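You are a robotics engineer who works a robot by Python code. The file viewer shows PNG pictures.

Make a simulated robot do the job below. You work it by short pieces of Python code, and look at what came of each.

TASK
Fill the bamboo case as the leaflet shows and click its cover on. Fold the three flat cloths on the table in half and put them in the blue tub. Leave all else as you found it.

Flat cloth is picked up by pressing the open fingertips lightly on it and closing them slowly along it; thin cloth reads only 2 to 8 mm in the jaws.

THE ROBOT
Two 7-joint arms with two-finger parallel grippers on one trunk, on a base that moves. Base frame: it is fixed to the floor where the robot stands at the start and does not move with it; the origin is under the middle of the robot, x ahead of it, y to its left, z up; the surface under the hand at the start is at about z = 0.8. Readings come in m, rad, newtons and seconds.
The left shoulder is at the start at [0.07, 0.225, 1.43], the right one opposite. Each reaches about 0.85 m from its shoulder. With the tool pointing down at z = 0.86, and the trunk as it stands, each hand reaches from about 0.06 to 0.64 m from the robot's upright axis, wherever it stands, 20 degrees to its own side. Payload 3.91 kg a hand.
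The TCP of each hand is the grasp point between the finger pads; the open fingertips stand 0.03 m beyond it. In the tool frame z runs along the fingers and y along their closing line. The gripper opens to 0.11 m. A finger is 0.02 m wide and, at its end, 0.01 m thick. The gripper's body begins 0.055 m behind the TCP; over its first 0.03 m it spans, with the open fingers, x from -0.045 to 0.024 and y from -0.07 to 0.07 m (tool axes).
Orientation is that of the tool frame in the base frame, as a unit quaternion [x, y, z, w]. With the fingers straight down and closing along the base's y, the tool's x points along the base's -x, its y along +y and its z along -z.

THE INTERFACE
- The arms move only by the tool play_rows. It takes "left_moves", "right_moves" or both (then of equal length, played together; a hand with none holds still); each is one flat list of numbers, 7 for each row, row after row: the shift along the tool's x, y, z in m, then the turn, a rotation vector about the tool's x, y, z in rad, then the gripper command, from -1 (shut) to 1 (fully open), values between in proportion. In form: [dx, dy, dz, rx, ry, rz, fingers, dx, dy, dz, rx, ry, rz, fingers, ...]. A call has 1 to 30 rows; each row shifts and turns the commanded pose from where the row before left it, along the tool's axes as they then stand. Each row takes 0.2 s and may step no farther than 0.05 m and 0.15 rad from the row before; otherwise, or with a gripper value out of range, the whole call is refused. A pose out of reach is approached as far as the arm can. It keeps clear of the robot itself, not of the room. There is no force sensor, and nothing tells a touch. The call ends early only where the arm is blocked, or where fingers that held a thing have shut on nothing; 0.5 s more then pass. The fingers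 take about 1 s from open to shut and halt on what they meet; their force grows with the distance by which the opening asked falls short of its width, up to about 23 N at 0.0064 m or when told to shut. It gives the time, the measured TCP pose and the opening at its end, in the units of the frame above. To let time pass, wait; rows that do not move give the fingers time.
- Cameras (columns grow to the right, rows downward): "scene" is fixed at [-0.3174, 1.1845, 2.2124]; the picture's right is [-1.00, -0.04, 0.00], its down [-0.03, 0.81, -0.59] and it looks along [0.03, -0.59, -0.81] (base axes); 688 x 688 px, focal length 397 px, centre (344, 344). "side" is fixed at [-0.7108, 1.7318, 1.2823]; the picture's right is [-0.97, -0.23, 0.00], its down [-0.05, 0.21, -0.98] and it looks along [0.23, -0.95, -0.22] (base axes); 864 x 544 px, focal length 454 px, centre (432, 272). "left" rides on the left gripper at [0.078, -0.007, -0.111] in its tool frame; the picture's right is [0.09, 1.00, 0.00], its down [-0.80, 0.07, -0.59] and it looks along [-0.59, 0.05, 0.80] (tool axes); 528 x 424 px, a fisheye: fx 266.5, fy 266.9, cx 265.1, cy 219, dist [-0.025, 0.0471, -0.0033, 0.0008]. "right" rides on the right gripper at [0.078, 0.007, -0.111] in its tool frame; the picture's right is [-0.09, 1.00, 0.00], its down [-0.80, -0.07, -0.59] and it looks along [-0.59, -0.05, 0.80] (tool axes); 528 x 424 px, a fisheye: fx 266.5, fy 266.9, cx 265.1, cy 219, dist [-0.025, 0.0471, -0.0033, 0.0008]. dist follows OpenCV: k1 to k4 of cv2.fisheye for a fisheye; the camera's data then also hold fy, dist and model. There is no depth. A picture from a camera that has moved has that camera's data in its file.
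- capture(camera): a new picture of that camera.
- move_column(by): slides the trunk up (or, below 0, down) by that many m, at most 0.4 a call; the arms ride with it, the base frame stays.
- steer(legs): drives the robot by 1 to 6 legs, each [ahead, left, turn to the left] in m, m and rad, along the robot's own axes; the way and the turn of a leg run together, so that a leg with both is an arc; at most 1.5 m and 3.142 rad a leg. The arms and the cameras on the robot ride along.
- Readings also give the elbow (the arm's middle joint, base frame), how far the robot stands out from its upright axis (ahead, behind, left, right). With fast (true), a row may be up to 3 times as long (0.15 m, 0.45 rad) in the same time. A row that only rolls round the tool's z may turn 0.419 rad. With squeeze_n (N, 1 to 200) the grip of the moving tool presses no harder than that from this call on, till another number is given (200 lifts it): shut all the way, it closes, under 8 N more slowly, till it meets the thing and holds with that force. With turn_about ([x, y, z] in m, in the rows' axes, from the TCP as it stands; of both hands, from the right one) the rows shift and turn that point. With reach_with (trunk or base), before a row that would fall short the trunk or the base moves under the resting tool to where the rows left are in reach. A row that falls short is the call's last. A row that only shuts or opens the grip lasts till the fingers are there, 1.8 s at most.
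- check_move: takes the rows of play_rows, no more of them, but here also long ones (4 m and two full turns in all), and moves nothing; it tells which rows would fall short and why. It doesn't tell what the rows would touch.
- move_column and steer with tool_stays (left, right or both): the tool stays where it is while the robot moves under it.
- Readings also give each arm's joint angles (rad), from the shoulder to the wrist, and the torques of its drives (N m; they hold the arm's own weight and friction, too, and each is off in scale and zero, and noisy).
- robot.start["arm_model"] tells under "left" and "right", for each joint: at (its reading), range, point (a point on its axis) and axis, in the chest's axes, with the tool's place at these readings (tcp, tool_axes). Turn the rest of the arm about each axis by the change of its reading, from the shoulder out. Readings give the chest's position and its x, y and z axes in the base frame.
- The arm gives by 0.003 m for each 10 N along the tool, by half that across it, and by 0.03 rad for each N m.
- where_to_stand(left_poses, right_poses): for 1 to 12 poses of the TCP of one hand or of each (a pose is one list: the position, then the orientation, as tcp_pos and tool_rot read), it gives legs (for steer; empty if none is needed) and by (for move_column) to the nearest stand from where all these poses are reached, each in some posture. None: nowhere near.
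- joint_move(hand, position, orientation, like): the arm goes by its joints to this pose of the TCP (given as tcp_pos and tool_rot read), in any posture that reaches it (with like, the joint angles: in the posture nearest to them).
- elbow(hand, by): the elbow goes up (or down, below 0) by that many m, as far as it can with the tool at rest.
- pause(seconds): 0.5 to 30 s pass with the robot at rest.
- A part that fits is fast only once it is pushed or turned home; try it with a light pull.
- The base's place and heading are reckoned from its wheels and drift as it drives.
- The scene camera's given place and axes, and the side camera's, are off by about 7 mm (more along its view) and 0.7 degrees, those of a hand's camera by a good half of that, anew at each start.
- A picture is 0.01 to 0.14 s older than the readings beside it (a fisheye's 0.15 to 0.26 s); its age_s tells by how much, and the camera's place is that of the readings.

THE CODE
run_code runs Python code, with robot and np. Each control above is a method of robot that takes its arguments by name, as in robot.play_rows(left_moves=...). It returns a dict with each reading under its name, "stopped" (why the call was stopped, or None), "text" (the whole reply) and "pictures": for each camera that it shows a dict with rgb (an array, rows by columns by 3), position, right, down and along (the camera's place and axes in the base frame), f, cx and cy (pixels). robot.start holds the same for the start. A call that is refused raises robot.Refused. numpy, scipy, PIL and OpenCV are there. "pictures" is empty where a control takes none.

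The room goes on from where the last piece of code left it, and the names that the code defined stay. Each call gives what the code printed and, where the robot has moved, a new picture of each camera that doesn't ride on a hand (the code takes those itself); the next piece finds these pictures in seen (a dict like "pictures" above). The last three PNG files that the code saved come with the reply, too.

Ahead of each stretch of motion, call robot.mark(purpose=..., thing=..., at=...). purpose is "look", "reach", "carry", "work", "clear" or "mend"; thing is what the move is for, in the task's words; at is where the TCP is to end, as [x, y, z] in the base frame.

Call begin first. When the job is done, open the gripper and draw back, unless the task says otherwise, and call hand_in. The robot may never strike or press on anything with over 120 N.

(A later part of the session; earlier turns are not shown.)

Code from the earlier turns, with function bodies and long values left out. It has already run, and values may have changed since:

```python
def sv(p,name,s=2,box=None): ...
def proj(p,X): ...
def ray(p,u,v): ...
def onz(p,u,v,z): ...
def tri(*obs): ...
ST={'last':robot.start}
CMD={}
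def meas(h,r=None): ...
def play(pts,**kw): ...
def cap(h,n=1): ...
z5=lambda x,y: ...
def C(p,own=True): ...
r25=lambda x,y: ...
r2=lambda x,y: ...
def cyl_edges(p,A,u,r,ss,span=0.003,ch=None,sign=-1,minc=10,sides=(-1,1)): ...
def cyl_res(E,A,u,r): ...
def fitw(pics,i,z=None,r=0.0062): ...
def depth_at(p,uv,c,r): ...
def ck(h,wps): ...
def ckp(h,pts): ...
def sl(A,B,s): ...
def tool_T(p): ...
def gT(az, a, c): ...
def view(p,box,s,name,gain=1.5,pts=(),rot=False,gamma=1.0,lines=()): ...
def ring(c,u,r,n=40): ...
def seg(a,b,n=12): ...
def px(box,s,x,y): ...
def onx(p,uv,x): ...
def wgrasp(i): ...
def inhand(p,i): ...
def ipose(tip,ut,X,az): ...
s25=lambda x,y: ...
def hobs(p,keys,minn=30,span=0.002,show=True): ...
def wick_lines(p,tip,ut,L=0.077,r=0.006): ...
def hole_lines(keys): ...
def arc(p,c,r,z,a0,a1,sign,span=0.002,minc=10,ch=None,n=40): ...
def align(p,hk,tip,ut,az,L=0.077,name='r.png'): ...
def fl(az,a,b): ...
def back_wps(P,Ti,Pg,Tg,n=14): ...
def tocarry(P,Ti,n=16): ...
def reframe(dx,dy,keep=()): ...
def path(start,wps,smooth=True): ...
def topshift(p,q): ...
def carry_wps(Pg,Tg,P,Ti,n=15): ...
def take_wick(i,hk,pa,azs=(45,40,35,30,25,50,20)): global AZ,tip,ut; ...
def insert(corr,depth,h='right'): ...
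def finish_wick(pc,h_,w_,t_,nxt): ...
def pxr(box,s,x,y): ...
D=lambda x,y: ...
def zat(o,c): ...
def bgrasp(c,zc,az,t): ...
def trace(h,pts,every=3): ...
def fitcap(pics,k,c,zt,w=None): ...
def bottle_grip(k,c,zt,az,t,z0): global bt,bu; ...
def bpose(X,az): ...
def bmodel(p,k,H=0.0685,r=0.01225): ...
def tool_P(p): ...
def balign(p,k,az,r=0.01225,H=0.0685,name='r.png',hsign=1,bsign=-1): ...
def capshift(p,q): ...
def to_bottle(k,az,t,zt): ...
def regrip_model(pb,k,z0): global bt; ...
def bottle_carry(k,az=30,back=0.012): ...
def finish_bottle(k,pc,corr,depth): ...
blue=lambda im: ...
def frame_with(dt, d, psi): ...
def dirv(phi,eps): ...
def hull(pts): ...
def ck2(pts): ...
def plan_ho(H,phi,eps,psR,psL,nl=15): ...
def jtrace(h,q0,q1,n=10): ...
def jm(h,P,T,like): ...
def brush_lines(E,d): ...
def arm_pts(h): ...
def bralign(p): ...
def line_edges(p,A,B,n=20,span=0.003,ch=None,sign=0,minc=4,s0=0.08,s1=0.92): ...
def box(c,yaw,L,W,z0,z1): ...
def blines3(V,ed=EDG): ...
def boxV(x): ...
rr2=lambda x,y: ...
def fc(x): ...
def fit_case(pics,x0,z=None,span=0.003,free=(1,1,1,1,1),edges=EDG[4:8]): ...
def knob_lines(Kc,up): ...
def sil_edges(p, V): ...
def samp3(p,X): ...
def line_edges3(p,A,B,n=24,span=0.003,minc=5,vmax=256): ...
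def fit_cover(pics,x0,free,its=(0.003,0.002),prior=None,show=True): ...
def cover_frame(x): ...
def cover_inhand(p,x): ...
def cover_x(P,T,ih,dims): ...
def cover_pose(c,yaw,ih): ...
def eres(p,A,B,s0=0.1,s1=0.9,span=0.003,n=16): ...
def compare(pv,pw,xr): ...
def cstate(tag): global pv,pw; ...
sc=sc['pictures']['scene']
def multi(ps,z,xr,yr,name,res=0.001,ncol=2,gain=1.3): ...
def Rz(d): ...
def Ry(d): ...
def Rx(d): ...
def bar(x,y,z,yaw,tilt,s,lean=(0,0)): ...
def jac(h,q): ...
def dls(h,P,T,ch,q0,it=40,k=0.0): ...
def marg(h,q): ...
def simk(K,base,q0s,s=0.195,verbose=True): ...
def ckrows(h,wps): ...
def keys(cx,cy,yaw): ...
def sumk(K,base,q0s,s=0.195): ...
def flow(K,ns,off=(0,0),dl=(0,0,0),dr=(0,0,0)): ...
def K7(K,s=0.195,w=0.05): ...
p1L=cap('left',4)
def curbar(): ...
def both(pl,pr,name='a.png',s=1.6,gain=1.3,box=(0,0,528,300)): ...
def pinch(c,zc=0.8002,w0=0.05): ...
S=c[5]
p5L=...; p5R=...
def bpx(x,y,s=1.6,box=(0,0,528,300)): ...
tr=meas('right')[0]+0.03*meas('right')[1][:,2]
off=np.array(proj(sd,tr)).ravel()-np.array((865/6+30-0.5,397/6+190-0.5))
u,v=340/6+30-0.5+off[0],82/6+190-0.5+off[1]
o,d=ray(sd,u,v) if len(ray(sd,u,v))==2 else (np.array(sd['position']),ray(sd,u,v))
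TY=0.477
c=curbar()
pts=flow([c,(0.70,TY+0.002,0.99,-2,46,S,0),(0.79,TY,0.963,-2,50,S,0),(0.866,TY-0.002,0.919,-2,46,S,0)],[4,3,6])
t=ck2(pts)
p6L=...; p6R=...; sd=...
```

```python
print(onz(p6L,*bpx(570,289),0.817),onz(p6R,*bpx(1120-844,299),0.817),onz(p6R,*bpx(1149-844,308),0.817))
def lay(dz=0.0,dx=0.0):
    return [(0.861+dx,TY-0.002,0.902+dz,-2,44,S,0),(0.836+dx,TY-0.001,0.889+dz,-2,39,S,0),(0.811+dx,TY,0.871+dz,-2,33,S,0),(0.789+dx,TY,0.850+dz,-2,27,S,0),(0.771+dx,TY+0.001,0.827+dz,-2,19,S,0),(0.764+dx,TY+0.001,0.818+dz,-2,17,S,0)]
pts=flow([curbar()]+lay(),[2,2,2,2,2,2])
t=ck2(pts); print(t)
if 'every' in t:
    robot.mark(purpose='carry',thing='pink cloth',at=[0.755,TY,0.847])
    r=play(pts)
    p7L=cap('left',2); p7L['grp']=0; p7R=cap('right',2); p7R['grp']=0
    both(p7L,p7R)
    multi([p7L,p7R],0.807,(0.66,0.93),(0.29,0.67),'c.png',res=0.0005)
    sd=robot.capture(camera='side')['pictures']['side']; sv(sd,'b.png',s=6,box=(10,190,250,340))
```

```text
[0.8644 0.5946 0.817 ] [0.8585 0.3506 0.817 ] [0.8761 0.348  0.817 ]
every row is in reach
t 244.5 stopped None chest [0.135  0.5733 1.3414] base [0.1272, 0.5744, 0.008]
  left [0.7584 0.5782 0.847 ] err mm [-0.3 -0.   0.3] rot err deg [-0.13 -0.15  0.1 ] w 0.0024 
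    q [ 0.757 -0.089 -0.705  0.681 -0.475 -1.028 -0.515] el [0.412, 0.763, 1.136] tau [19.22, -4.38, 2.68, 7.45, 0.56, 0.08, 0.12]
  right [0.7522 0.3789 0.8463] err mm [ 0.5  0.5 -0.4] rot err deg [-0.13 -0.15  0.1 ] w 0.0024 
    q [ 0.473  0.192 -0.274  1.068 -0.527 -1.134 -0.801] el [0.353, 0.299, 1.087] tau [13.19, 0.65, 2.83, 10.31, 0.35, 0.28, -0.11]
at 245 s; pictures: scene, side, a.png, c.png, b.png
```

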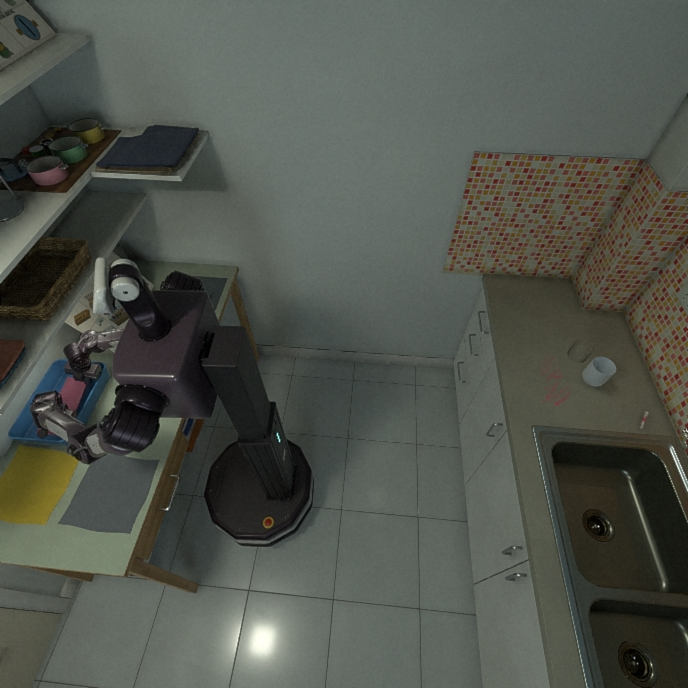

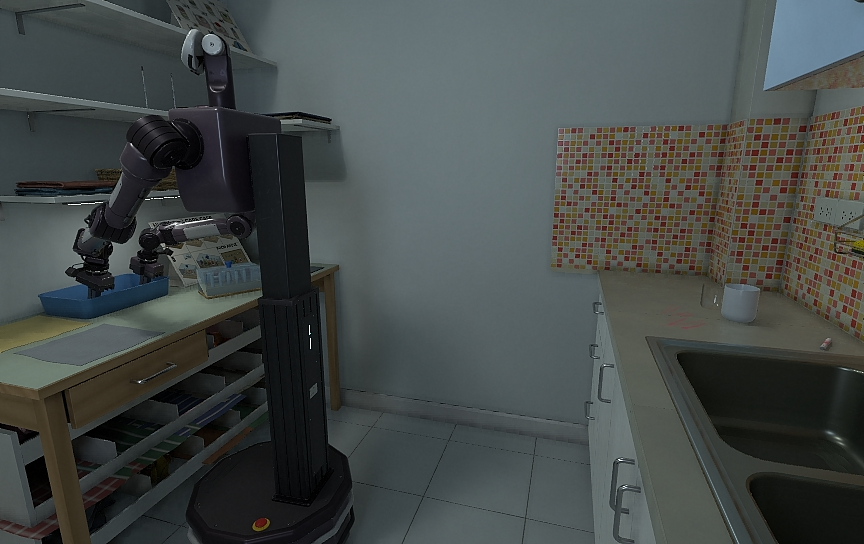

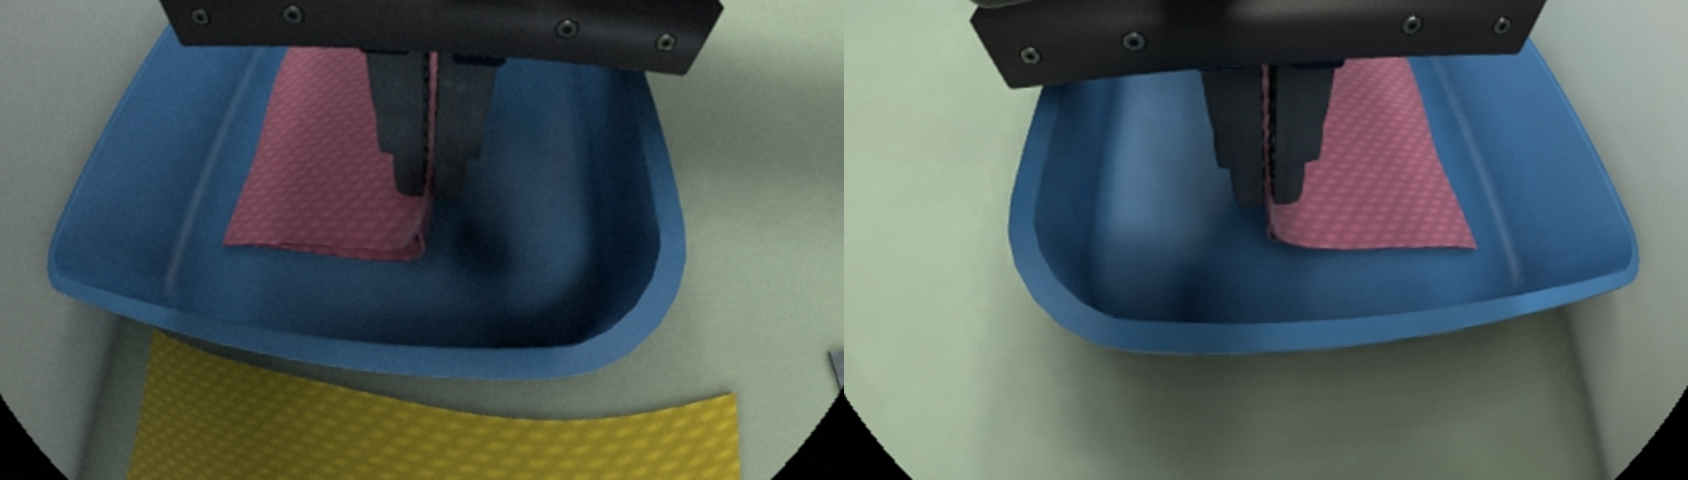

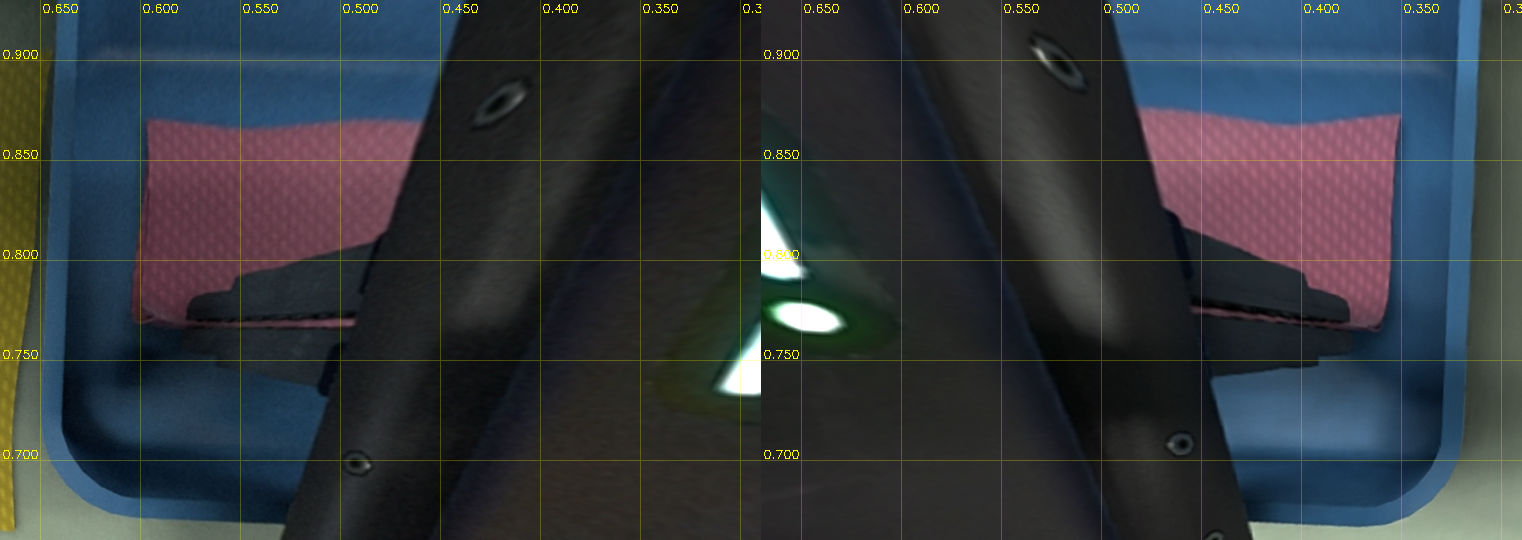

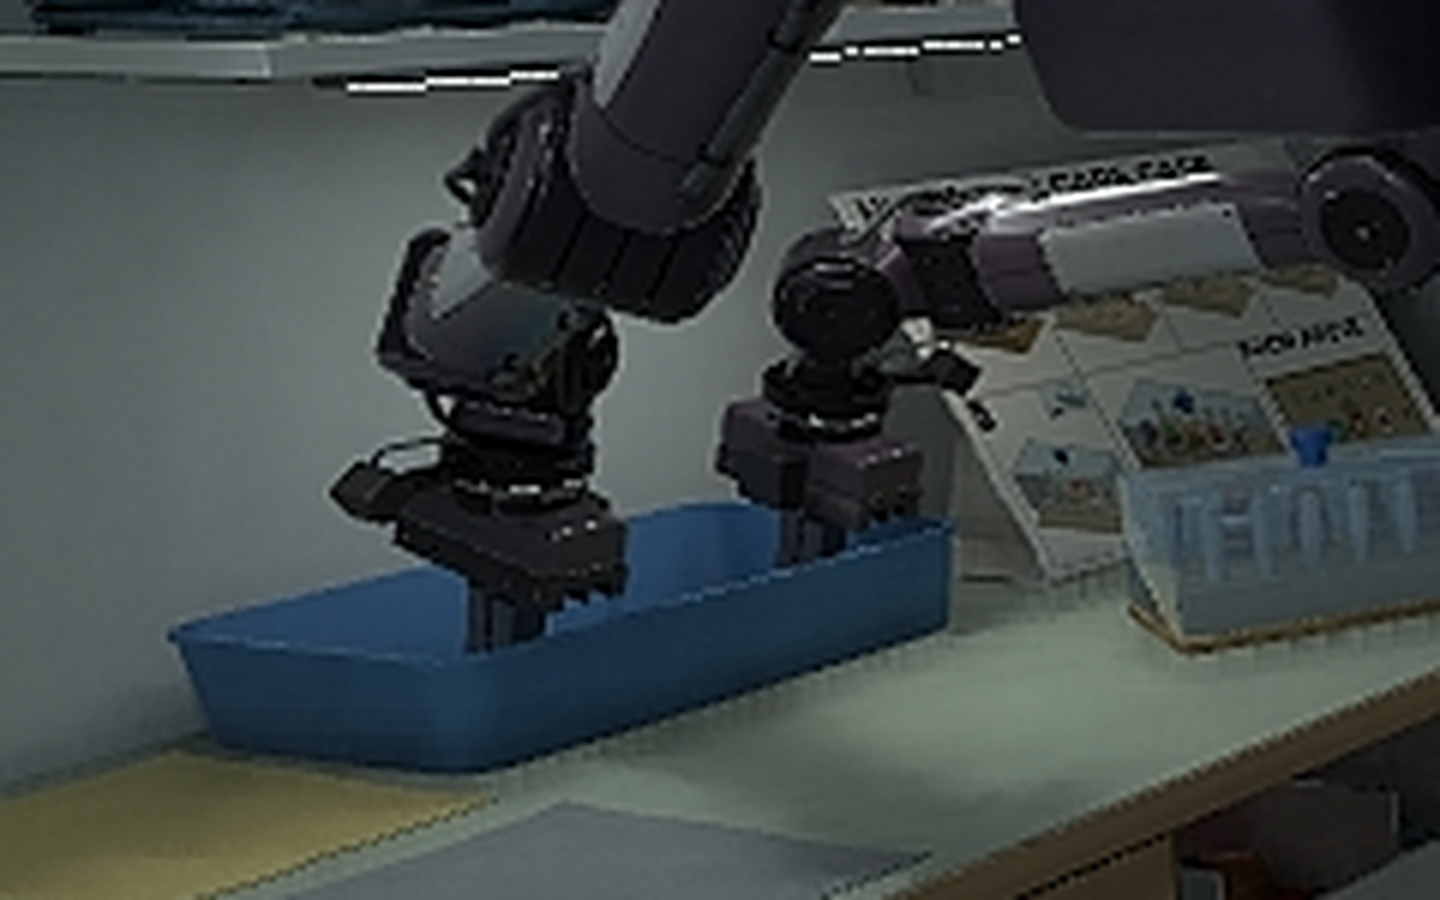

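```python
p7L=cap('left',8); p7L['grp']=0; p7R=cap('right',8); p7R['grp']=0
view(p7L,(245,115,405,195),9,'a.png',gain=2.0,rot=True)
view(p7R,(120,115,280,195),9,'b.png',gain=1.6,rot=True)
```

```text
at 245 s; pictures: a.png, b.png
```

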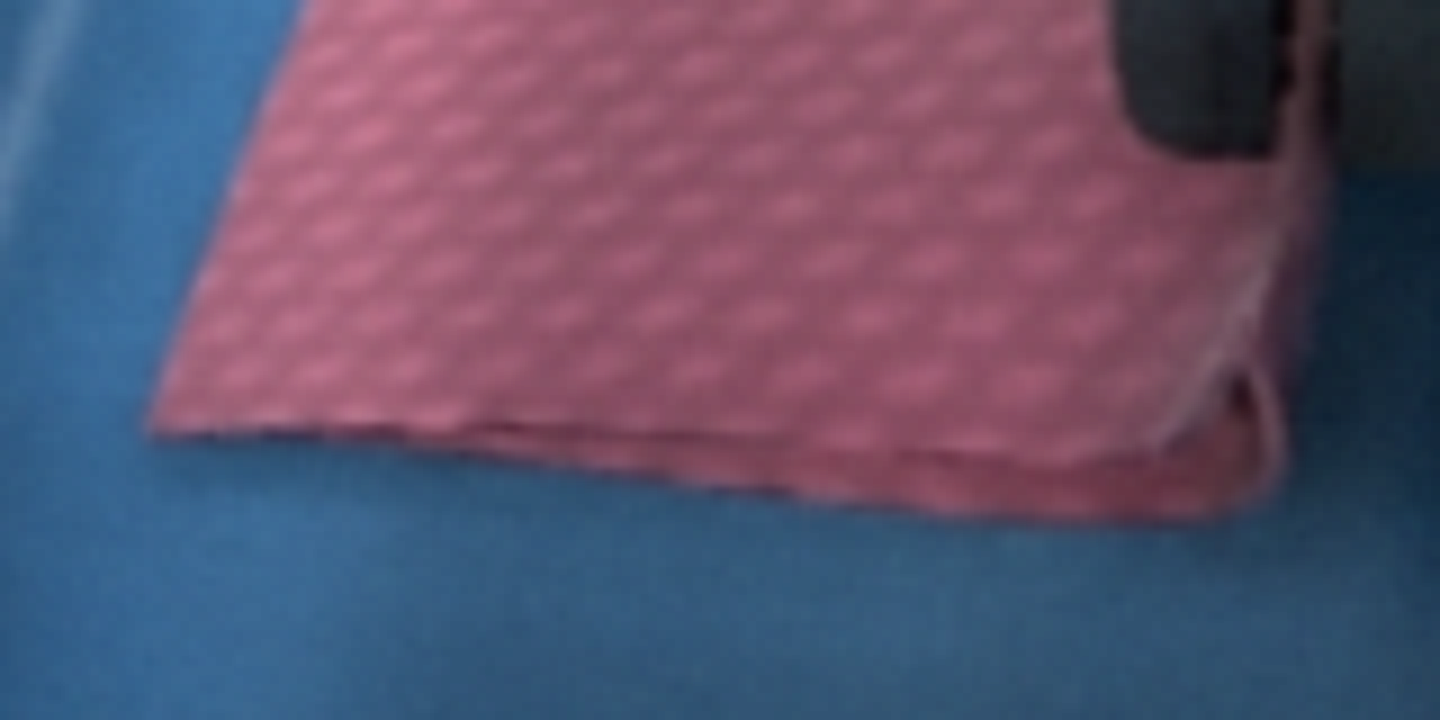

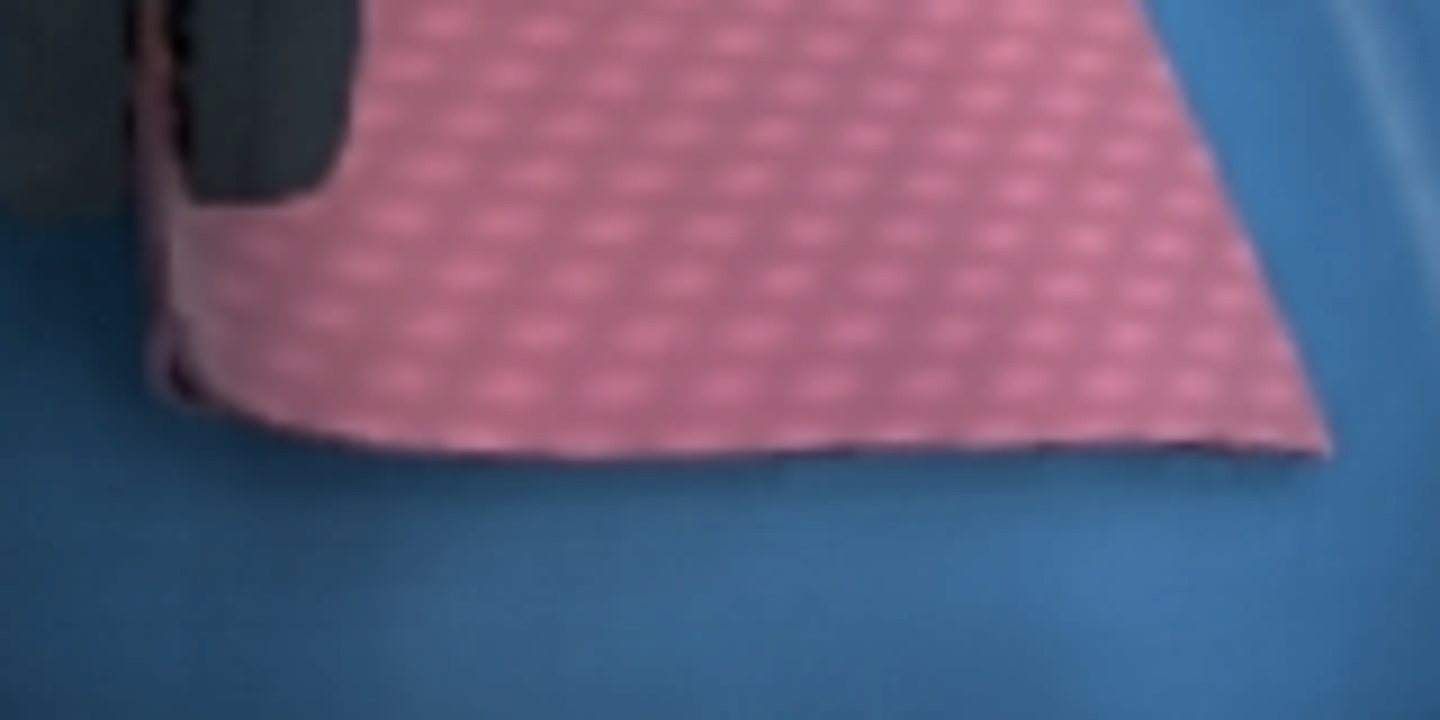

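```python
def rel(dz=0.0,dx=0.0):
    return [(0.764+dx,TY+0.001,0.822+dz,-2,17,S,0.04),(0.764+dx,TY+0.001,0.825+dz,-2,17,S,0.04),(0.755+dx,TY+0.003,0.868+dz*0.5,-2,25,S,0.045),(0.715,TY+0.02,0.92,-2,33,S,0.05)]
pts=flow([curbar()]+rel(),[3,2,3,3])
t=ck2(pts); print(t)
if 'every' in t:
    robot.mark(purpose='clear',thing='pink cloth',at=[0.70,TY+0.02,0.945])
    r=play(pts); print(r['stopped'])
    p8L=cap('left',2); p8L['grp']=0; p8R=cap('right',2); p8R['grp']=0
    both(p8L,p8R)
    multi([p8L,p8R],0.807,(0.66,0.93),(0.29,0.67),'c.png',res=0.0005)
```

```text
every row is in reach
t 247.9 stopped None chest [0.1339 0.5735 1.3404] base [0.1272, 0.5744, 0.008]
  left [0.7014 0.5973 0.9455] err mm [-0.8 -0.2  0.3] rot err deg [0.07 0.31 0.08] w 0.0483 
    q [ 0.515  0.244 -0.817  1.522 -0.457 -1.255 -0.33 ] el [0.353, 0.86, 1.091] tau [15.52, -2.6, 5.05, 7.98, 0.97, 0.21, 0.06]
  right [0.6947 0.3978 0.9455] err mm [-0.5  0.2  0.3] rot err deg [-0.03  0.21  0.13] w 0.0505 
    q [ 0.164  0.342 -0.309  1.74  -0.443 -1.216 -0.691] el [0.267, 0.256, 1.063] tau [10.07, 1.19, 4.38, 10.79, 0.59, 0.48, -0.12]
None
at 248 s; pictures: scene, side, a.png, c.png
```

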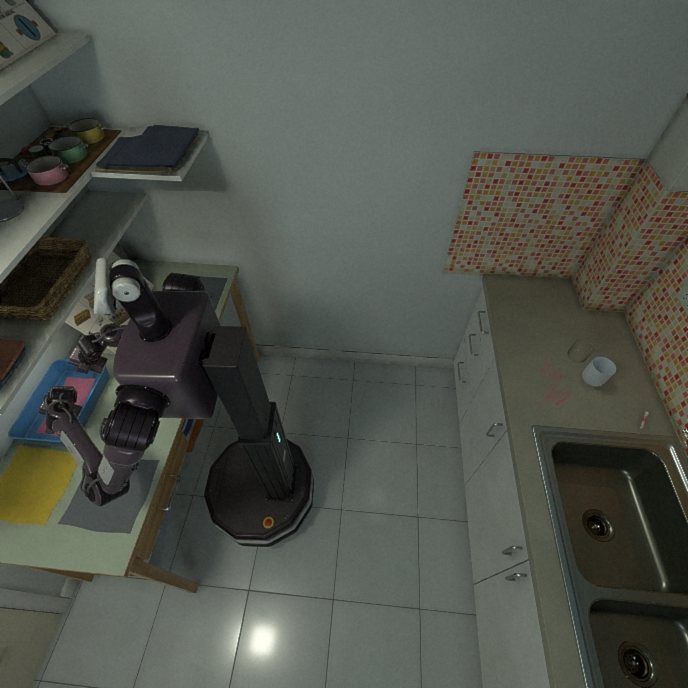

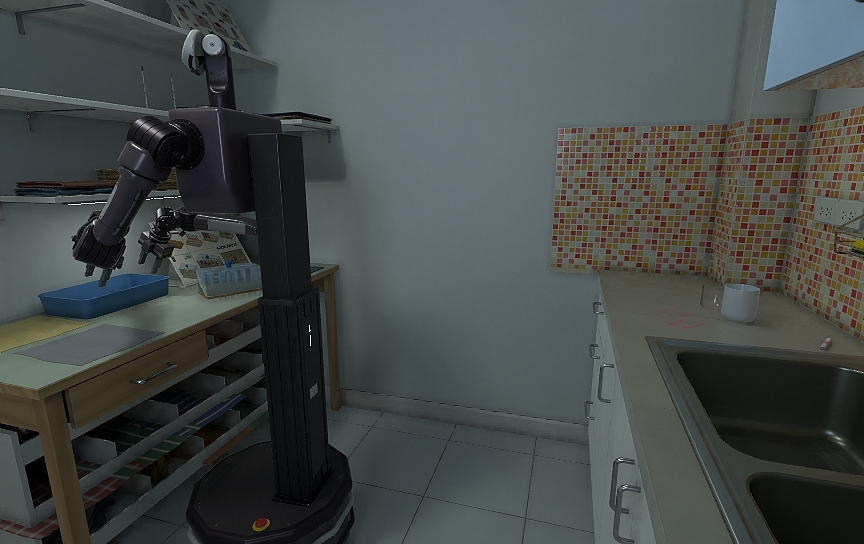

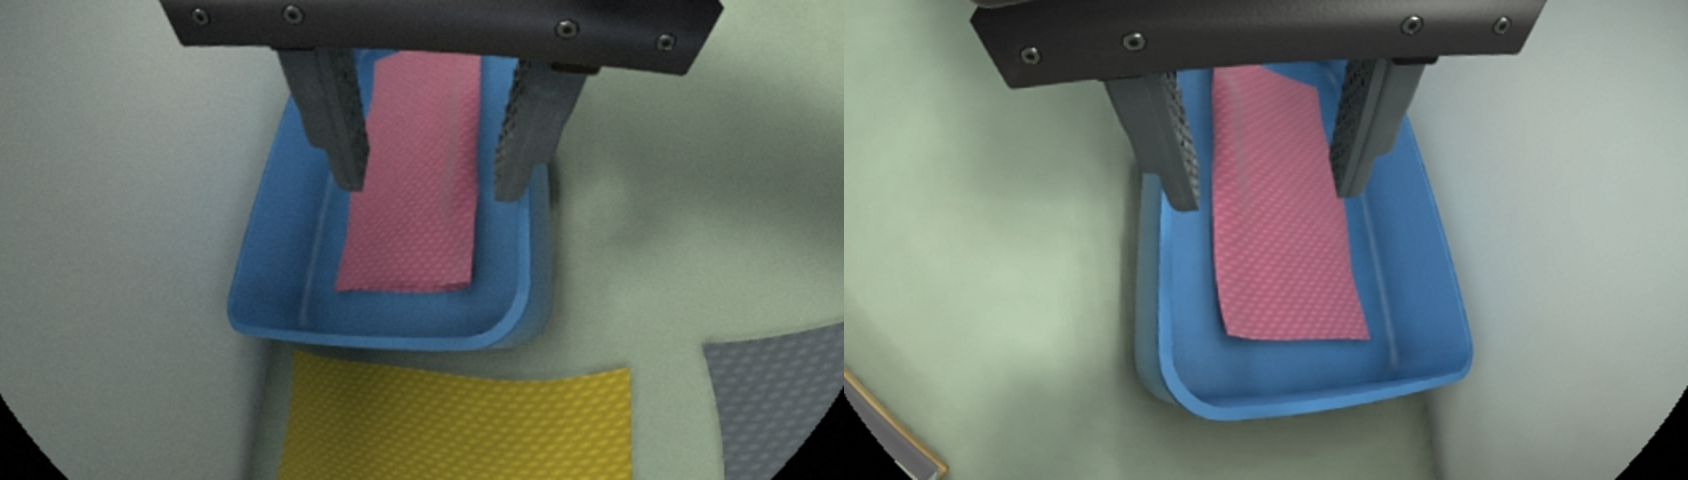

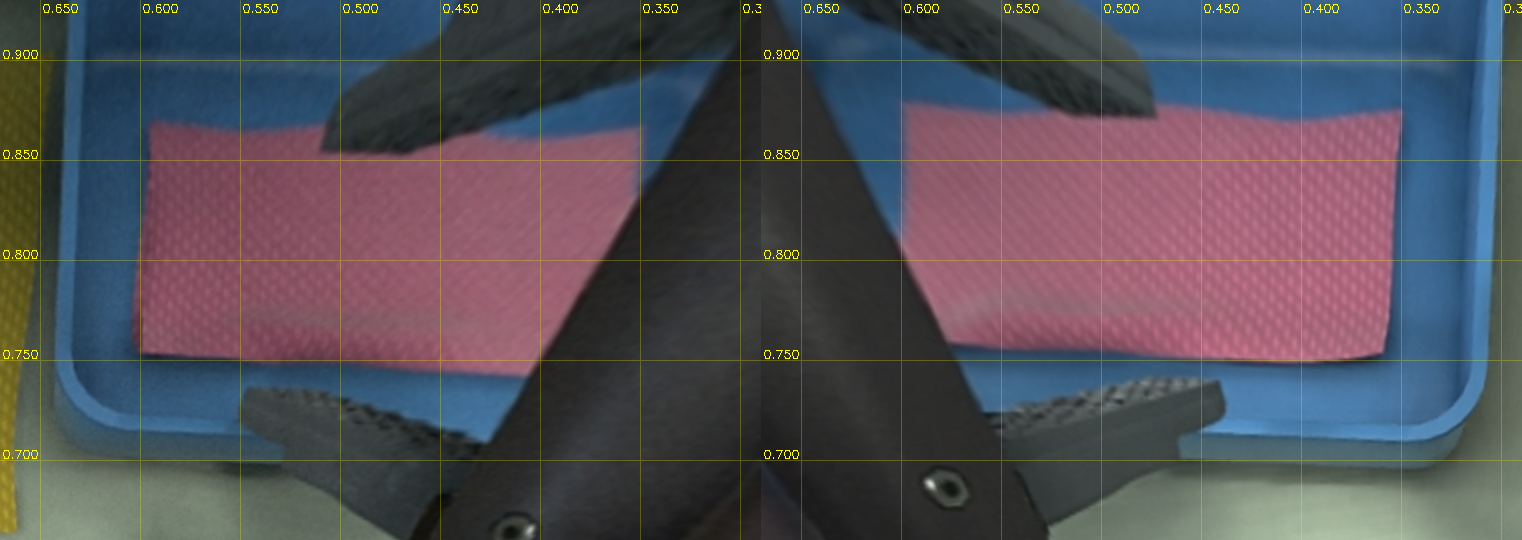

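```python
multi([sc,p1L],0.801,(0.33,0.96),(0.58,1.0),'c.png',res=0.0007)
GX,GY,GA=0.509,0.793,-4
def tocloth(cx,cy,a):
    return [(0.62,cy-0.17,0.915,-3,22,S,0.05),(cx+0.02,cy-0.03,0.865,a,5,S,0.05),(cx,cy,0.825,a,0,S,0.05)]
def totub(cx,cy,a,dz=0.0):
    return [(cx,cy,0.85,a,0,S,0),(cx+0.025,cy-0.03,0.915,a,10,S,0),(0.60,TY+0.10,0.975,-2.5,31,S,0),(0.70,TY+0.01,0.99,-2,46,S,0),(0.79,TY,0.963+dz,-2,50,S,0),(0.866,TY-0.002,0.919+dz,-2,46,S,0)]
K=[curbar()]+tocloth(GX,GY,GA)+[(GX,GY,0.80,GA,0,S,0.05)]+totub(GX,GY,GA)[:5]
for off_ in [(0,0),(0.0,0.06),(0.04,0.08),(0.07,0.09)]:
    c0=np.array(curbar()); c0[:2]+=off_
    p_=flow([tuple(c0)]+K[1:],[4,4,2,1,2,2,5,4,3],off=off_); p_={h:p_[h][:30] for h in p_}
    print(off_,len(p_['left']),ck2(p_))
```

```text
(0, 0) 27 every row is in reach
(0.0, 0.06) 27 every row is in reach
(0.04, 0.08) 27 every row is in reach
(0.07, 0.09) 27 every row is in reach
at 248 s; pictures: scene, side, c.png
```

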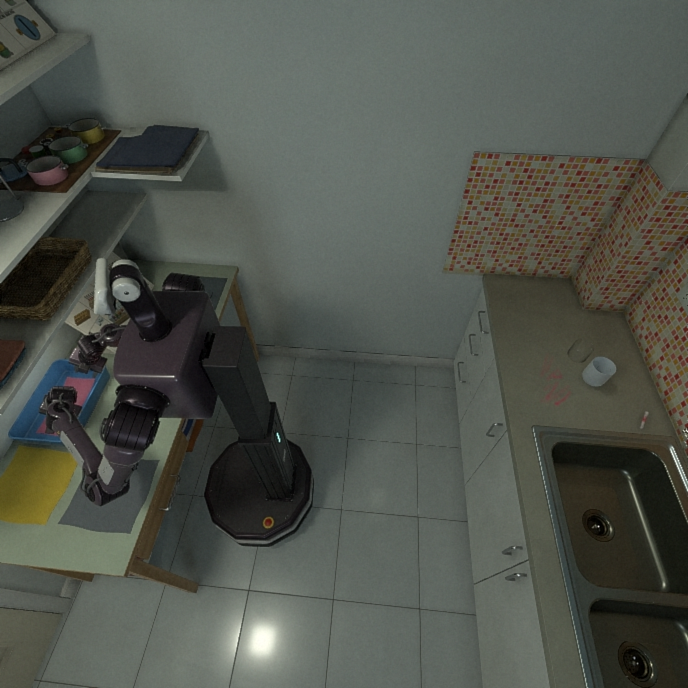

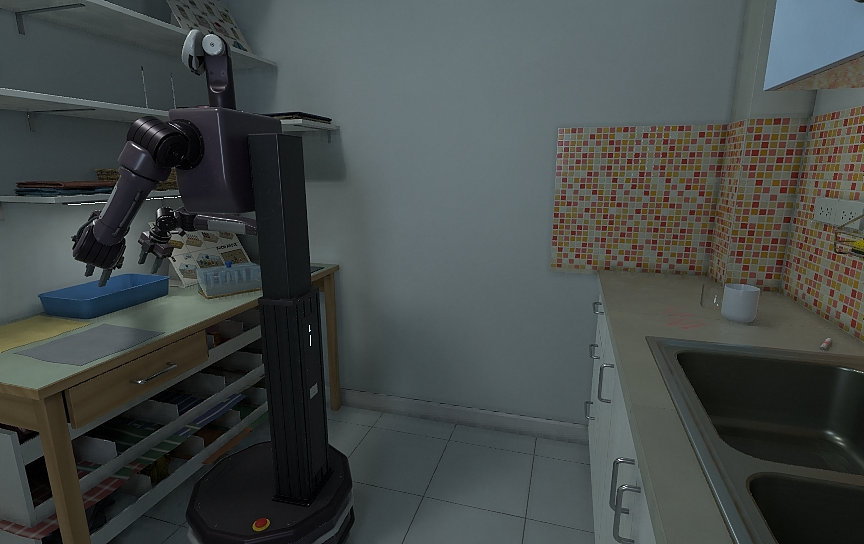

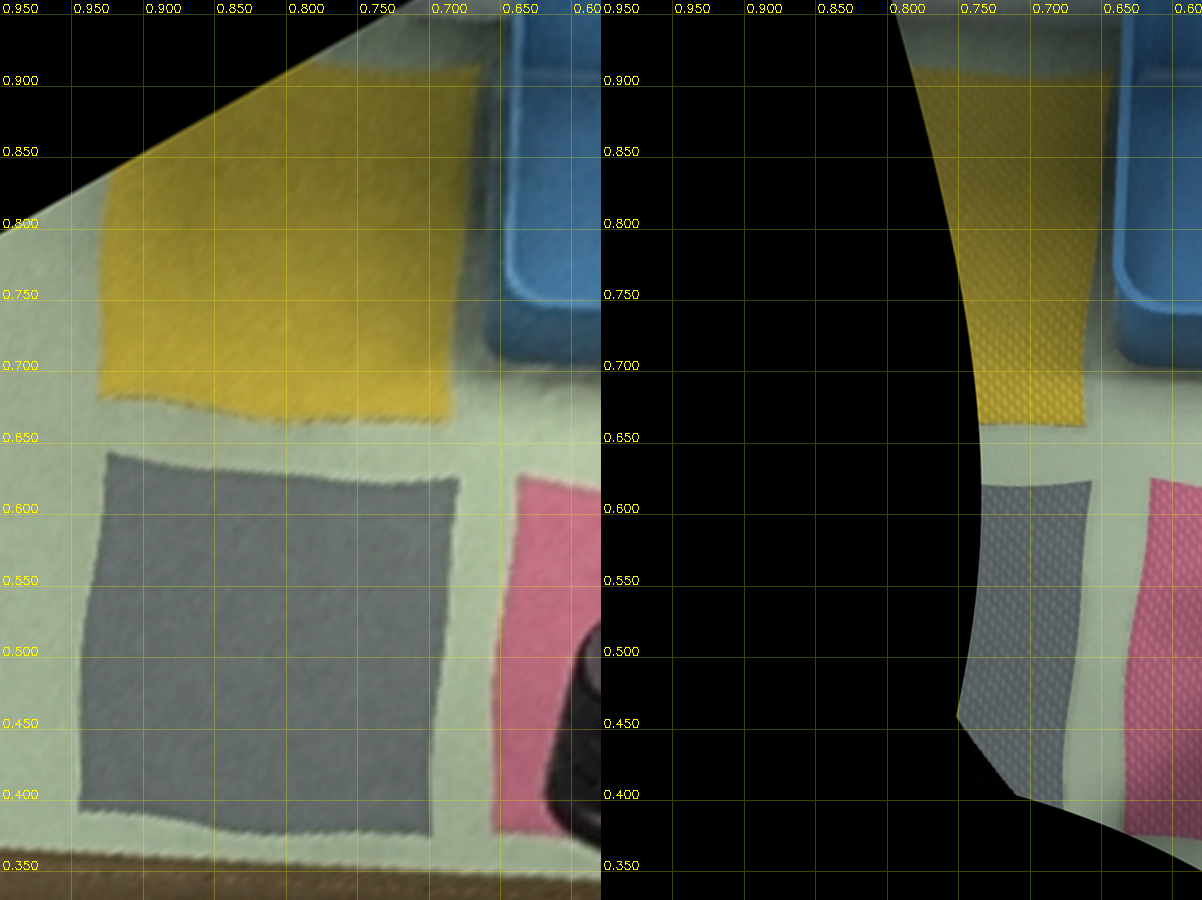

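```python
GA=-4.3
pts=flow([curbar()]+tocloth(GX,GY,GA),[5,5,3])
t=ck2(pts); print(t)
if 'every' in t:
    robot.mark(purpose='reach',thing='gray cloth',at=[GX,GY,0.855])
    r=play(pts)
    g2L=cap('left',4); g2L['grp']=0; g2R=cap('right',4); g2R['grp']=0
    both(g2L,g2R)
    multi([g2L,g2R],0.801,(0.34,0.68),(0.61,0.98),'c.png',res=0.0005,gain=1.6)
```

```text
every row is in reach
t 254.6 stopped None chest [0.1332 0.5761 1.3405] base [0.1272, 0.5744, 0.008]
  left [0.5168 0.892  0.8546] err mm [ 0.3 -0.7 -0.4] rot err deg [-0.01 -0.16  0.  ] w 0.0483 
    q [-0.126 -0.091  0.4    1.789 -0.494 -1.642 -1.571] el [0.177, 0.78, 1.041] tau [6.99, 1.64, -0.54, 9.02, 0.08, -0.05, 0.06]
  right [0.5014 0.6939 0.8545] err mm [-0.1  0.6 -0.5] rot err deg [ 0.16 -0.01  0.09] w 0.0505 
    q [ 1.182 -0.187 -1.888  1.152 -1.192 -0.255  1.435] el [0.467, 0.427, 1.225] tau [12.49, -2.5, 8.22, 1.54, 0.04, 0.06, -0.06]
at 255 s; pictures: scene, side, a.png, c.png
```

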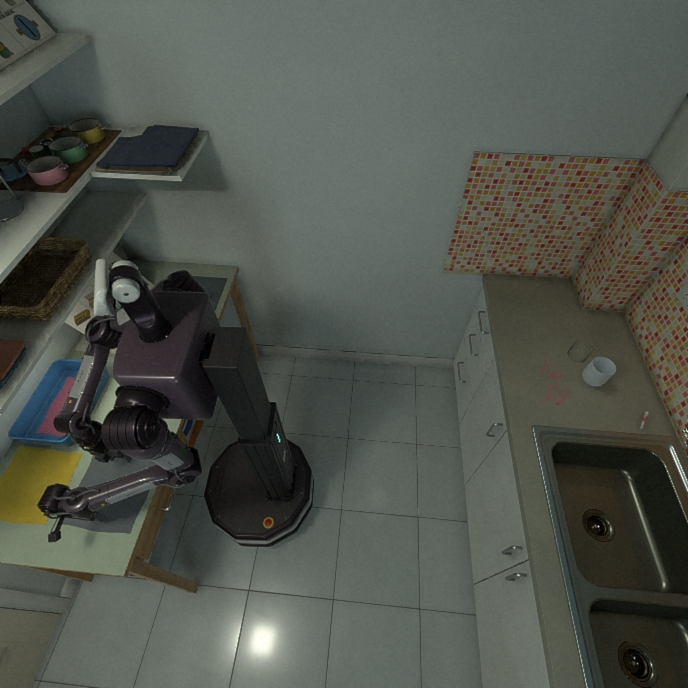

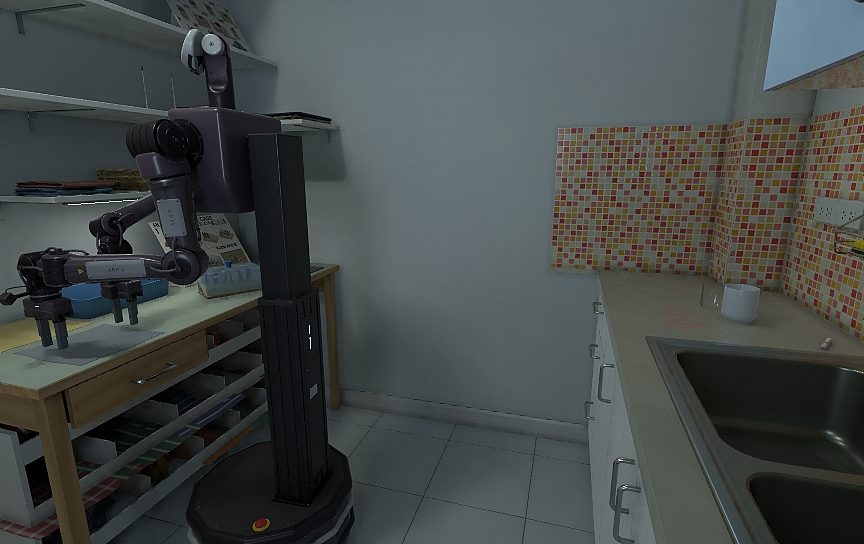

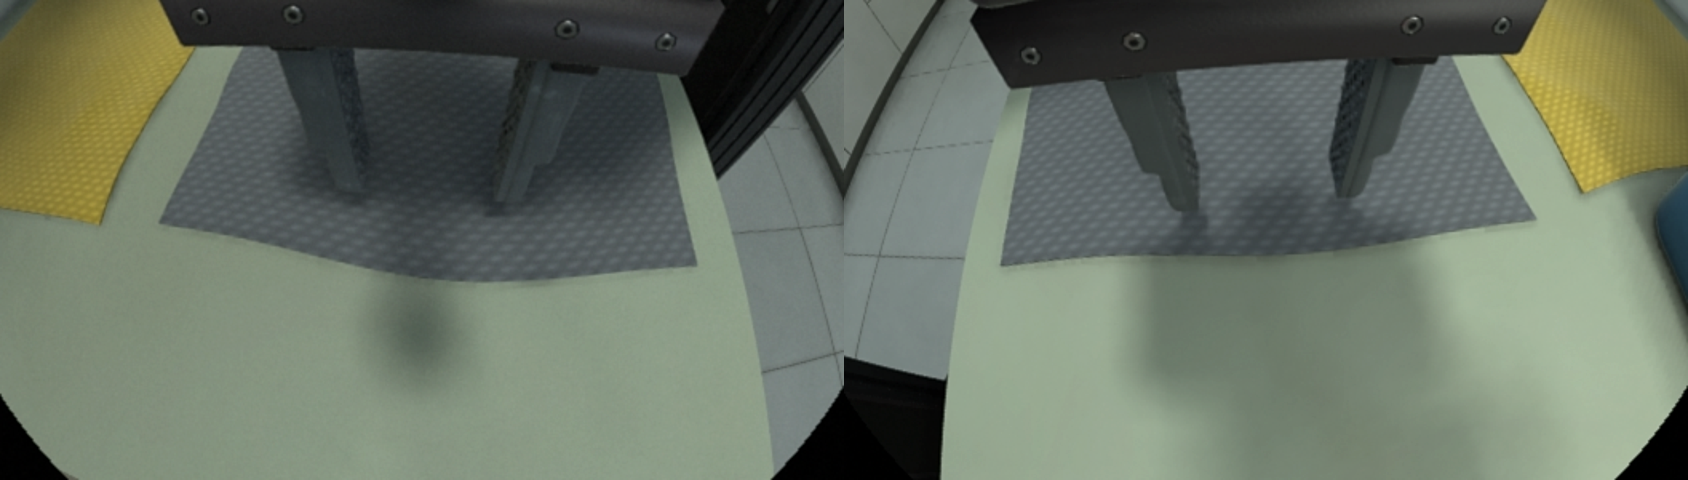

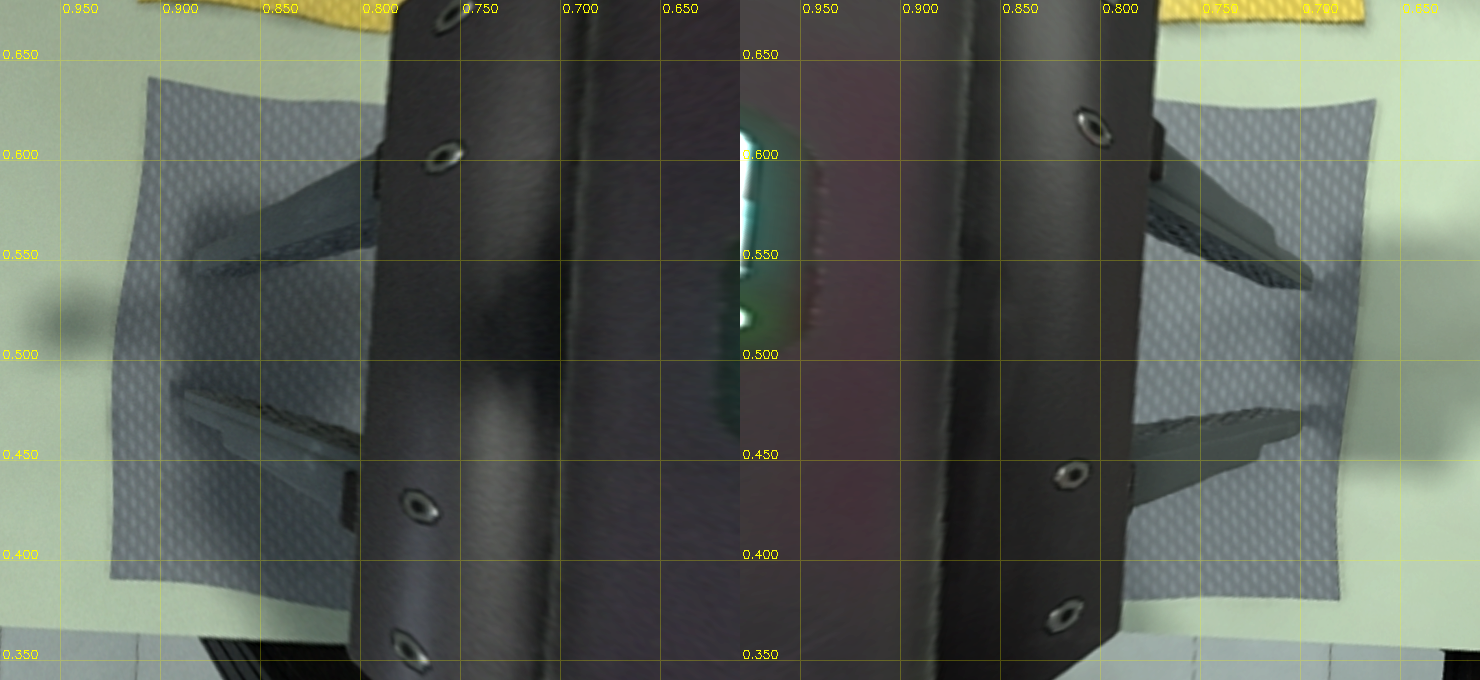

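```python
qq={'left':ST['last']['left_joint angles'],'right':ST['last']['right_joint angles']}
GX,GY,GA=0.511,0.7958,-4.6
K=[(GX,GY,0.80,GA,0)]+[k[:5] for k in totub(GX,GY,GA)]+[k[:5] for k in lay()]
simk(K,(0.129,0.574,1.34),qq,s=0.2)
# self-motion of the right arm at the present pose
chest=np.array(ST['last']['chest position'])
q=np.array(qq['right']); P0,T0=CMD['right'][0],CMD['right'][1]
for i in range(22):
    p,t,pts_,J=jac('right',q)
    n=np.linalg.svd(J)[2][-1]
    q=q-np.sign(n[6])*0.2*n
    q,ep,er,pp=dls('right',P0,T0,chest,q,it=2)
    print(np.round(q,2),np.round(pp[3],2),np.round(pp[4],2),round(ep,4))
```

```text
l [ 0.51  0.8   0.8  -4.6   0.  ] err 0.000 0.00 m 0.35 j2 q [-0.12 -0.05  0.39  1.7  -0.49 -1.57 -1.56] el [0.18 0.79 1.04] j5 [0.44 0.9  1.02] j6 [0.52 0.9  1.02]
l [ 0.51  0.8   0.85 -4.6   0.  ] err 0.000 0.00 m 0.28 j2 q [-0.09 -0.12  0.45  1.84 -0.5  -1.72 -1.62] el [0.19 0.77 1.04] j5 [0.44 0.9  1.06] j6 [0.52 0.9  1.07]
l [ 0.54  0.77  0.92 -4.6  10.  ] err 0.000 0.00 m 0.21 j2 q [-0.12 -0.19  0.37  2.05 -0.35 -1.72 -1.71] el [0.18 0.75 1.04] j5 [0.44 0.86 1.11] j6 [0.51 0.87 1.13]
l [ 0.6   0.58  0.98 -2.5  31.  ] err 0.000 0.00 m 0.39 j4 q [-0.01  0.32 -0.49  2.12 -0.12 -1.48 -0.92] el [0.21 0.88 1.05] j5 [0.44 0.73 1.14] j6 [0.49 0.68 1.16]
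l [ 0.7   0.49  0.99 -2.   46.  ] err 0.000 0.00 m 0.71 j6 q [ 0.55  0.39 -1.05  1.78  0.09 -1.3  -0.59] el [0.36 0.9  1.1 ] j5 [0.5  0.65 1.13] j6 [0.55 0.59 1.14]
l [ 0.79  0.48  0.96 -2.   50.  ] err 0.000 0.00 m 0.65 j2 q [ 0.67  0.25 -1.06  1.39  0.09 -1.05 -0.6 ] el [0.39 0.86 1.12] j5 [0.57 0.64 1.1 ] j6 [0.63 0.58 1.1 ]
l [ 0.87  0.48  0.92 -2.   46.  ] err 0.000 0.00 m 0.41 j2 q [ 0.81  0.01 -0.95  0.84 -0.04 -0.82 -0.61] el [0.42 0.79 1.14] j5 [0.65 0.63 1.08] j6 [0.71 0.58 1.07]
l [ 0.86  0.48  0.9  -2.   44.  ] err 0.000 0.00 m 0.39 j2 q [ 0.81 -0.01 -0.94  0.79 -0.06 -0.8  -0.61] el [0.42 0.78 1.14] j5 [0.65 0.63 1.08] j6 [0.71 0.58 1.06]
l [ 0.84  0.48  0.89 -2.   39.  ] err 0.000 0.00 m 0.41 j2 q [ 0.76  0.01 -0.89  0.87 -0.13 -0.89 -0.61] el [0.41 0.79 1.13] j5 [0.65 0.63 1.08] j6 [0.7  0.58 1.06]
l [ 0.81  0.48  0.87 -2.   33.  ] err 0.000 0.00 m 0.40 j2 q [ 0.72  0.   -0.82  0.89 -0.22 -0.96 -0.6 ] el [0.41 0.79 1.13] j5 [0.64 0.63 1.07] j6 [0.69 0.58 1.06]
l [ 0.79  0.48  0.85 -2.   27.  ] err 0.000 0.00 m 0.38 j2 q [ 0.7  -0.03 -0.76  0.85 -0.29 -1.01 -0.6 ] el [0.4  0.78 1.12] j5 [0.64 0.63 1.07] j6 [0.69 0.58 1.05]
l [ 0.77  0.48  0.83 -2.   19.  ] err 0.000 0.00 m 0.31 j2 q [ 0.73 -0.09 -0.66  0.71 -0.38 -1.05 -0.63] el [0.41 0.76 1.13] j5 [0.66 0.63 1.06] j6 [0.7  0.58 1.04]
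l [ 0.76  0.48  0.82 -2.   17.  ] err 0.000 0.00 m 0.29 j2 q [ 0.74 -0.11 -0.64  0.66 -0.39 -1.05 -0.63] el [0.41 0.75 1.13] j5 [0.66 0.63 1.05] j6 [0.7  0.58 1.03]
r [ 0.51  0.8   0.8  -4.6   0.  ] err 0.000 0.00 m 0.18 j2 q [ 1.06 -0.22 -1.8   0.99 -1.2  -0.35  1.28] el [0.45 0.43 1.19] j5 [0.53 0.69 1.09] j6 [0.5  0.7  1.02]
r [ 0.51  0.8   0.85 -4.6   0.  ] err 0.000 0.00 m 0.20 j2 q [ 1.21 -0.2  -1.84  1.16 -1.25 -0.24  1.45] el [0.47 0.43 1.23] j5 [0.52 0.69 1.14] j6 [0.5  0.7  1.07]
r [ 0.54  0.77  0.92 -4.6  10.  ] err 0.000 0.00 m 0.26 j5 q [ 1.51 -0.13 -1.96  1.5  -1.21 -0.2   1.72] el [0.49 0.41 1.31] j5 [0.49 0.67 1.21] j6 [0.49 0.67 1.13]
r [ 0.6   0.58  0.98 -2.5  31.  ] err 0.000 0.00 m 0.39 j3 q [ 1.77  0.43 -2.17  2.06 -1.05 -0.61  1.61] el [0.47 0.24 1.39] j5 [0.49 0.48 1.24] j6 [0.48 0.48 1.16]
r [ 0.7   0.49  0.99 -2.   46.  ] err 0.000 0.00 m 0.28 j3 q [ 1.76  0.77 -2.28  1.97 -0.56 -0.8   0.96] el [0.42 0.15 1.37] j5 [0.53 0.36 1.21] j6 [0.54 0.39 1.14]
r [ 0.79  0.48  0.96 -2.   50.  ] err 0.000 0.00 m 0.30 j3 q [ 1.63  0.65 -2.27  1.62 -0.34 -0.69  0.79] el [0.45 0.18 1.34] j5 [0.59 0.35 1.17] j6 [0.62 0.38 1.1 ]
r [ 0.87  0.48  0.92 -2.   46.  ] err 0.000 0.00 m 0.35 j3 q [ 1.48  0.44 -2.22  1.15 -0.35 -0.41  0.77] el [0.47 0.24 1.3 ] j5 [0.67 0.36 1.13] j6 [0.7  0.38 1.07]
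r [ 0.86  0.48  0.9  -2.   44.  ] err 0.000 0.00 m 0.35 j3 q [ 1.45  0.42 -2.22  1.11 -0.36 -0.38  0.78] el [0.48 0.24 1.3 ] j5 [0.67 0.36 1.12] j6 [0.7  0.38 1.06]
r [ 0.84  0.48  0.89 -2.   39.  ] err 0.000 0.00 m 0.36 j3 q [ 1.46  0.44 -2.21  1.16 -0.44 -0.34  0.8 ] el [0.47 0.24 1.3 ] j5 [0.66 0.36 1.13] j6 [0.69 0.38 1.06]
r [ 0.81  0.48  0.87 -2.   33.  ] err 0.000 0.00 m 0.37 j3 q [ 1.45  0.44 -2.2   1.16 -0.52 -0.28  0.82] el [0.47 0.24 1.3 ] j5 [0.66 0.37 1.12] j6 [0.69 0.38 1.06]
r [ 0.79  0.48  0.85 -2.   27.  ] err 0.000 0.00 m 0.38 j3 q [ 1.43  0.42 -2.19  1.13 -0.58 -0.21  0.83] el [0.47 0.24 1.29] j5 [0.66 0.37 1.12] j6 [0.69 0.38 1.05]
r [ 0.77  0.48  0.83 -2.   19.  ] err 0.000 0.00 m 0.38 j3 q [ 1.39  0.36 -2.18  1.01 -0.67 -0.06  0.82] el [0.48 0.26 1.28] j5 [0.67 0.38 1.11] j6 [0.7  0.38 1.04]
r [ 0.76  0.48  0.82 -2.   17.  ] err 0.000 0.00 m 0.38 j3 q [ 1.37  0.34 -2.18  0.98 -0.69 -0.03  0.82] el [0.48 0.26 1.27] j5 [0.68 0.38 1.1 ] j6 [0.7  0.38 1.03]
[ 1.11 -0.19 -1.79  1.09 -1.25 -0.34  1.35] [0.46 0.42 1.21] [0.53 0.69 1.12] 0.0
[ 1.04 -0.17 -1.68  1.07 -1.3  -0.45  1.29] [0.45 0.42 1.19] [0.53 0.68 1.11] 0.0
[ 0.97 -0.16 -1.58  1.06 -1.34 -0.55  1.23] [0.44 0.42 1.18] [0.54 0.68 1.11] 0.0
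[ 0.9  -0.16 -1.47  1.04 -1.37 -0.66  1.17] [0.43 0.42 1.16] [0.54 0.67 1.1 ] 0.0
[ 0.84 -0.16 -1.36  1.03 -1.4  -0.77  1.11] [0.42 0.42 1.15] [0.55 0.67 1.1 ] 0.0
[ 0.77 -0.16 -1.26  1.02 -1.42 -0.88  1.05] [0.41 0.42 1.14] [0.55 0.66 1.09] 0.0
[ 0.7  -0.17 -1.14  1.01 -1.44 -1.    0.98] [0.39 0.42 1.12] [0.55 0.65 1.09] 0.0
[ 0.63 -0.19 -1.03  1.01 -1.44 -1.12  0.91] [0.38 0.42 1.11] [0.55 0.65 1.08] 0.0001
[ 0.55 -0.21 -0.91  1.01 -1.42 -1.25  0.81] [0.36 0.43 1.1 ] [0.55 0.64 1.07] 0.0001
[ 0.47 -0.23 -0.81  1.04 -1.37 -1.37  0.68] [0.34 0.43 1.09] [0.54 0.63 1.06] 0.0001
[ 0.4  -0.24 -0.73  1.08 -1.27 -1.46  0.54] [0.33 0.43 1.08] [0.53 0.63 1.05] 0.0
[ 0.35 -0.24 -0.7   1.13 -1.16 -1.52  0.4 ] [0.31 0.43 1.08] [0.53 0.62 1.05] 0.0
[ 0.31 -0.24 -0.69  1.17 -1.03 -1.55  0.26] [0.3  0.43 1.07] [0.52 0.62 1.05] 0.0
[ 0.27 -0.23 -0.69  1.21 -0.9  -1.57  0.12] [0.29 0.43 1.07] [0.51 0.62 1.05] 0.0
[ 0.24 -0.22 -0.71  1.25 -0.75 -1.58 -0.01] [0.28 0.43 1.06] [0.5  0.62 1.04] 0.0
[ 0.22 -0.21 -0.73  1.28 -0.61 -1.59 -0.14] [0.28 0.43 1.06] [0.49 0.62 1.04] 0.0
[ 0.2  -0.2  -0.75  1.3  -0.45 -1.59 -0.27] [0.27 0.42 1.06] [0.48 0.62 1.04] 0.0
[ 0.19 -0.2  -0.78  1.32 -0.3  -1.59 -0.4 ] [0.27 0.42 1.06] [0.47 0.63 1.04] 0.0
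[ 0.18 -0.2  -0.8   1.33 -0.15 -1.59 -0.52] [0.27 0.42 1.06] [0.46 0.63 1.04] 0.0
[ 0.17 -0.2  -0.83  1.33  0.   -1.59 -0.65] [0.26 0.42 1.06] [0.45 0.64 1.04] 0.0
[ 0.17 -0.2  -0.86  1.33  0.15 -1.59 -0.77] [0.26 0.42 1.06] [0.45 0.64 1.04] 0.0
[ 0.18 -0.21 -0.88  1.32  0.3  -1.59 -0.9 ] [0.26 0.43 1.06] [0.44 0.65 1.04] 0.0
at 255 s; pictures: none, as the robot has not moved
```

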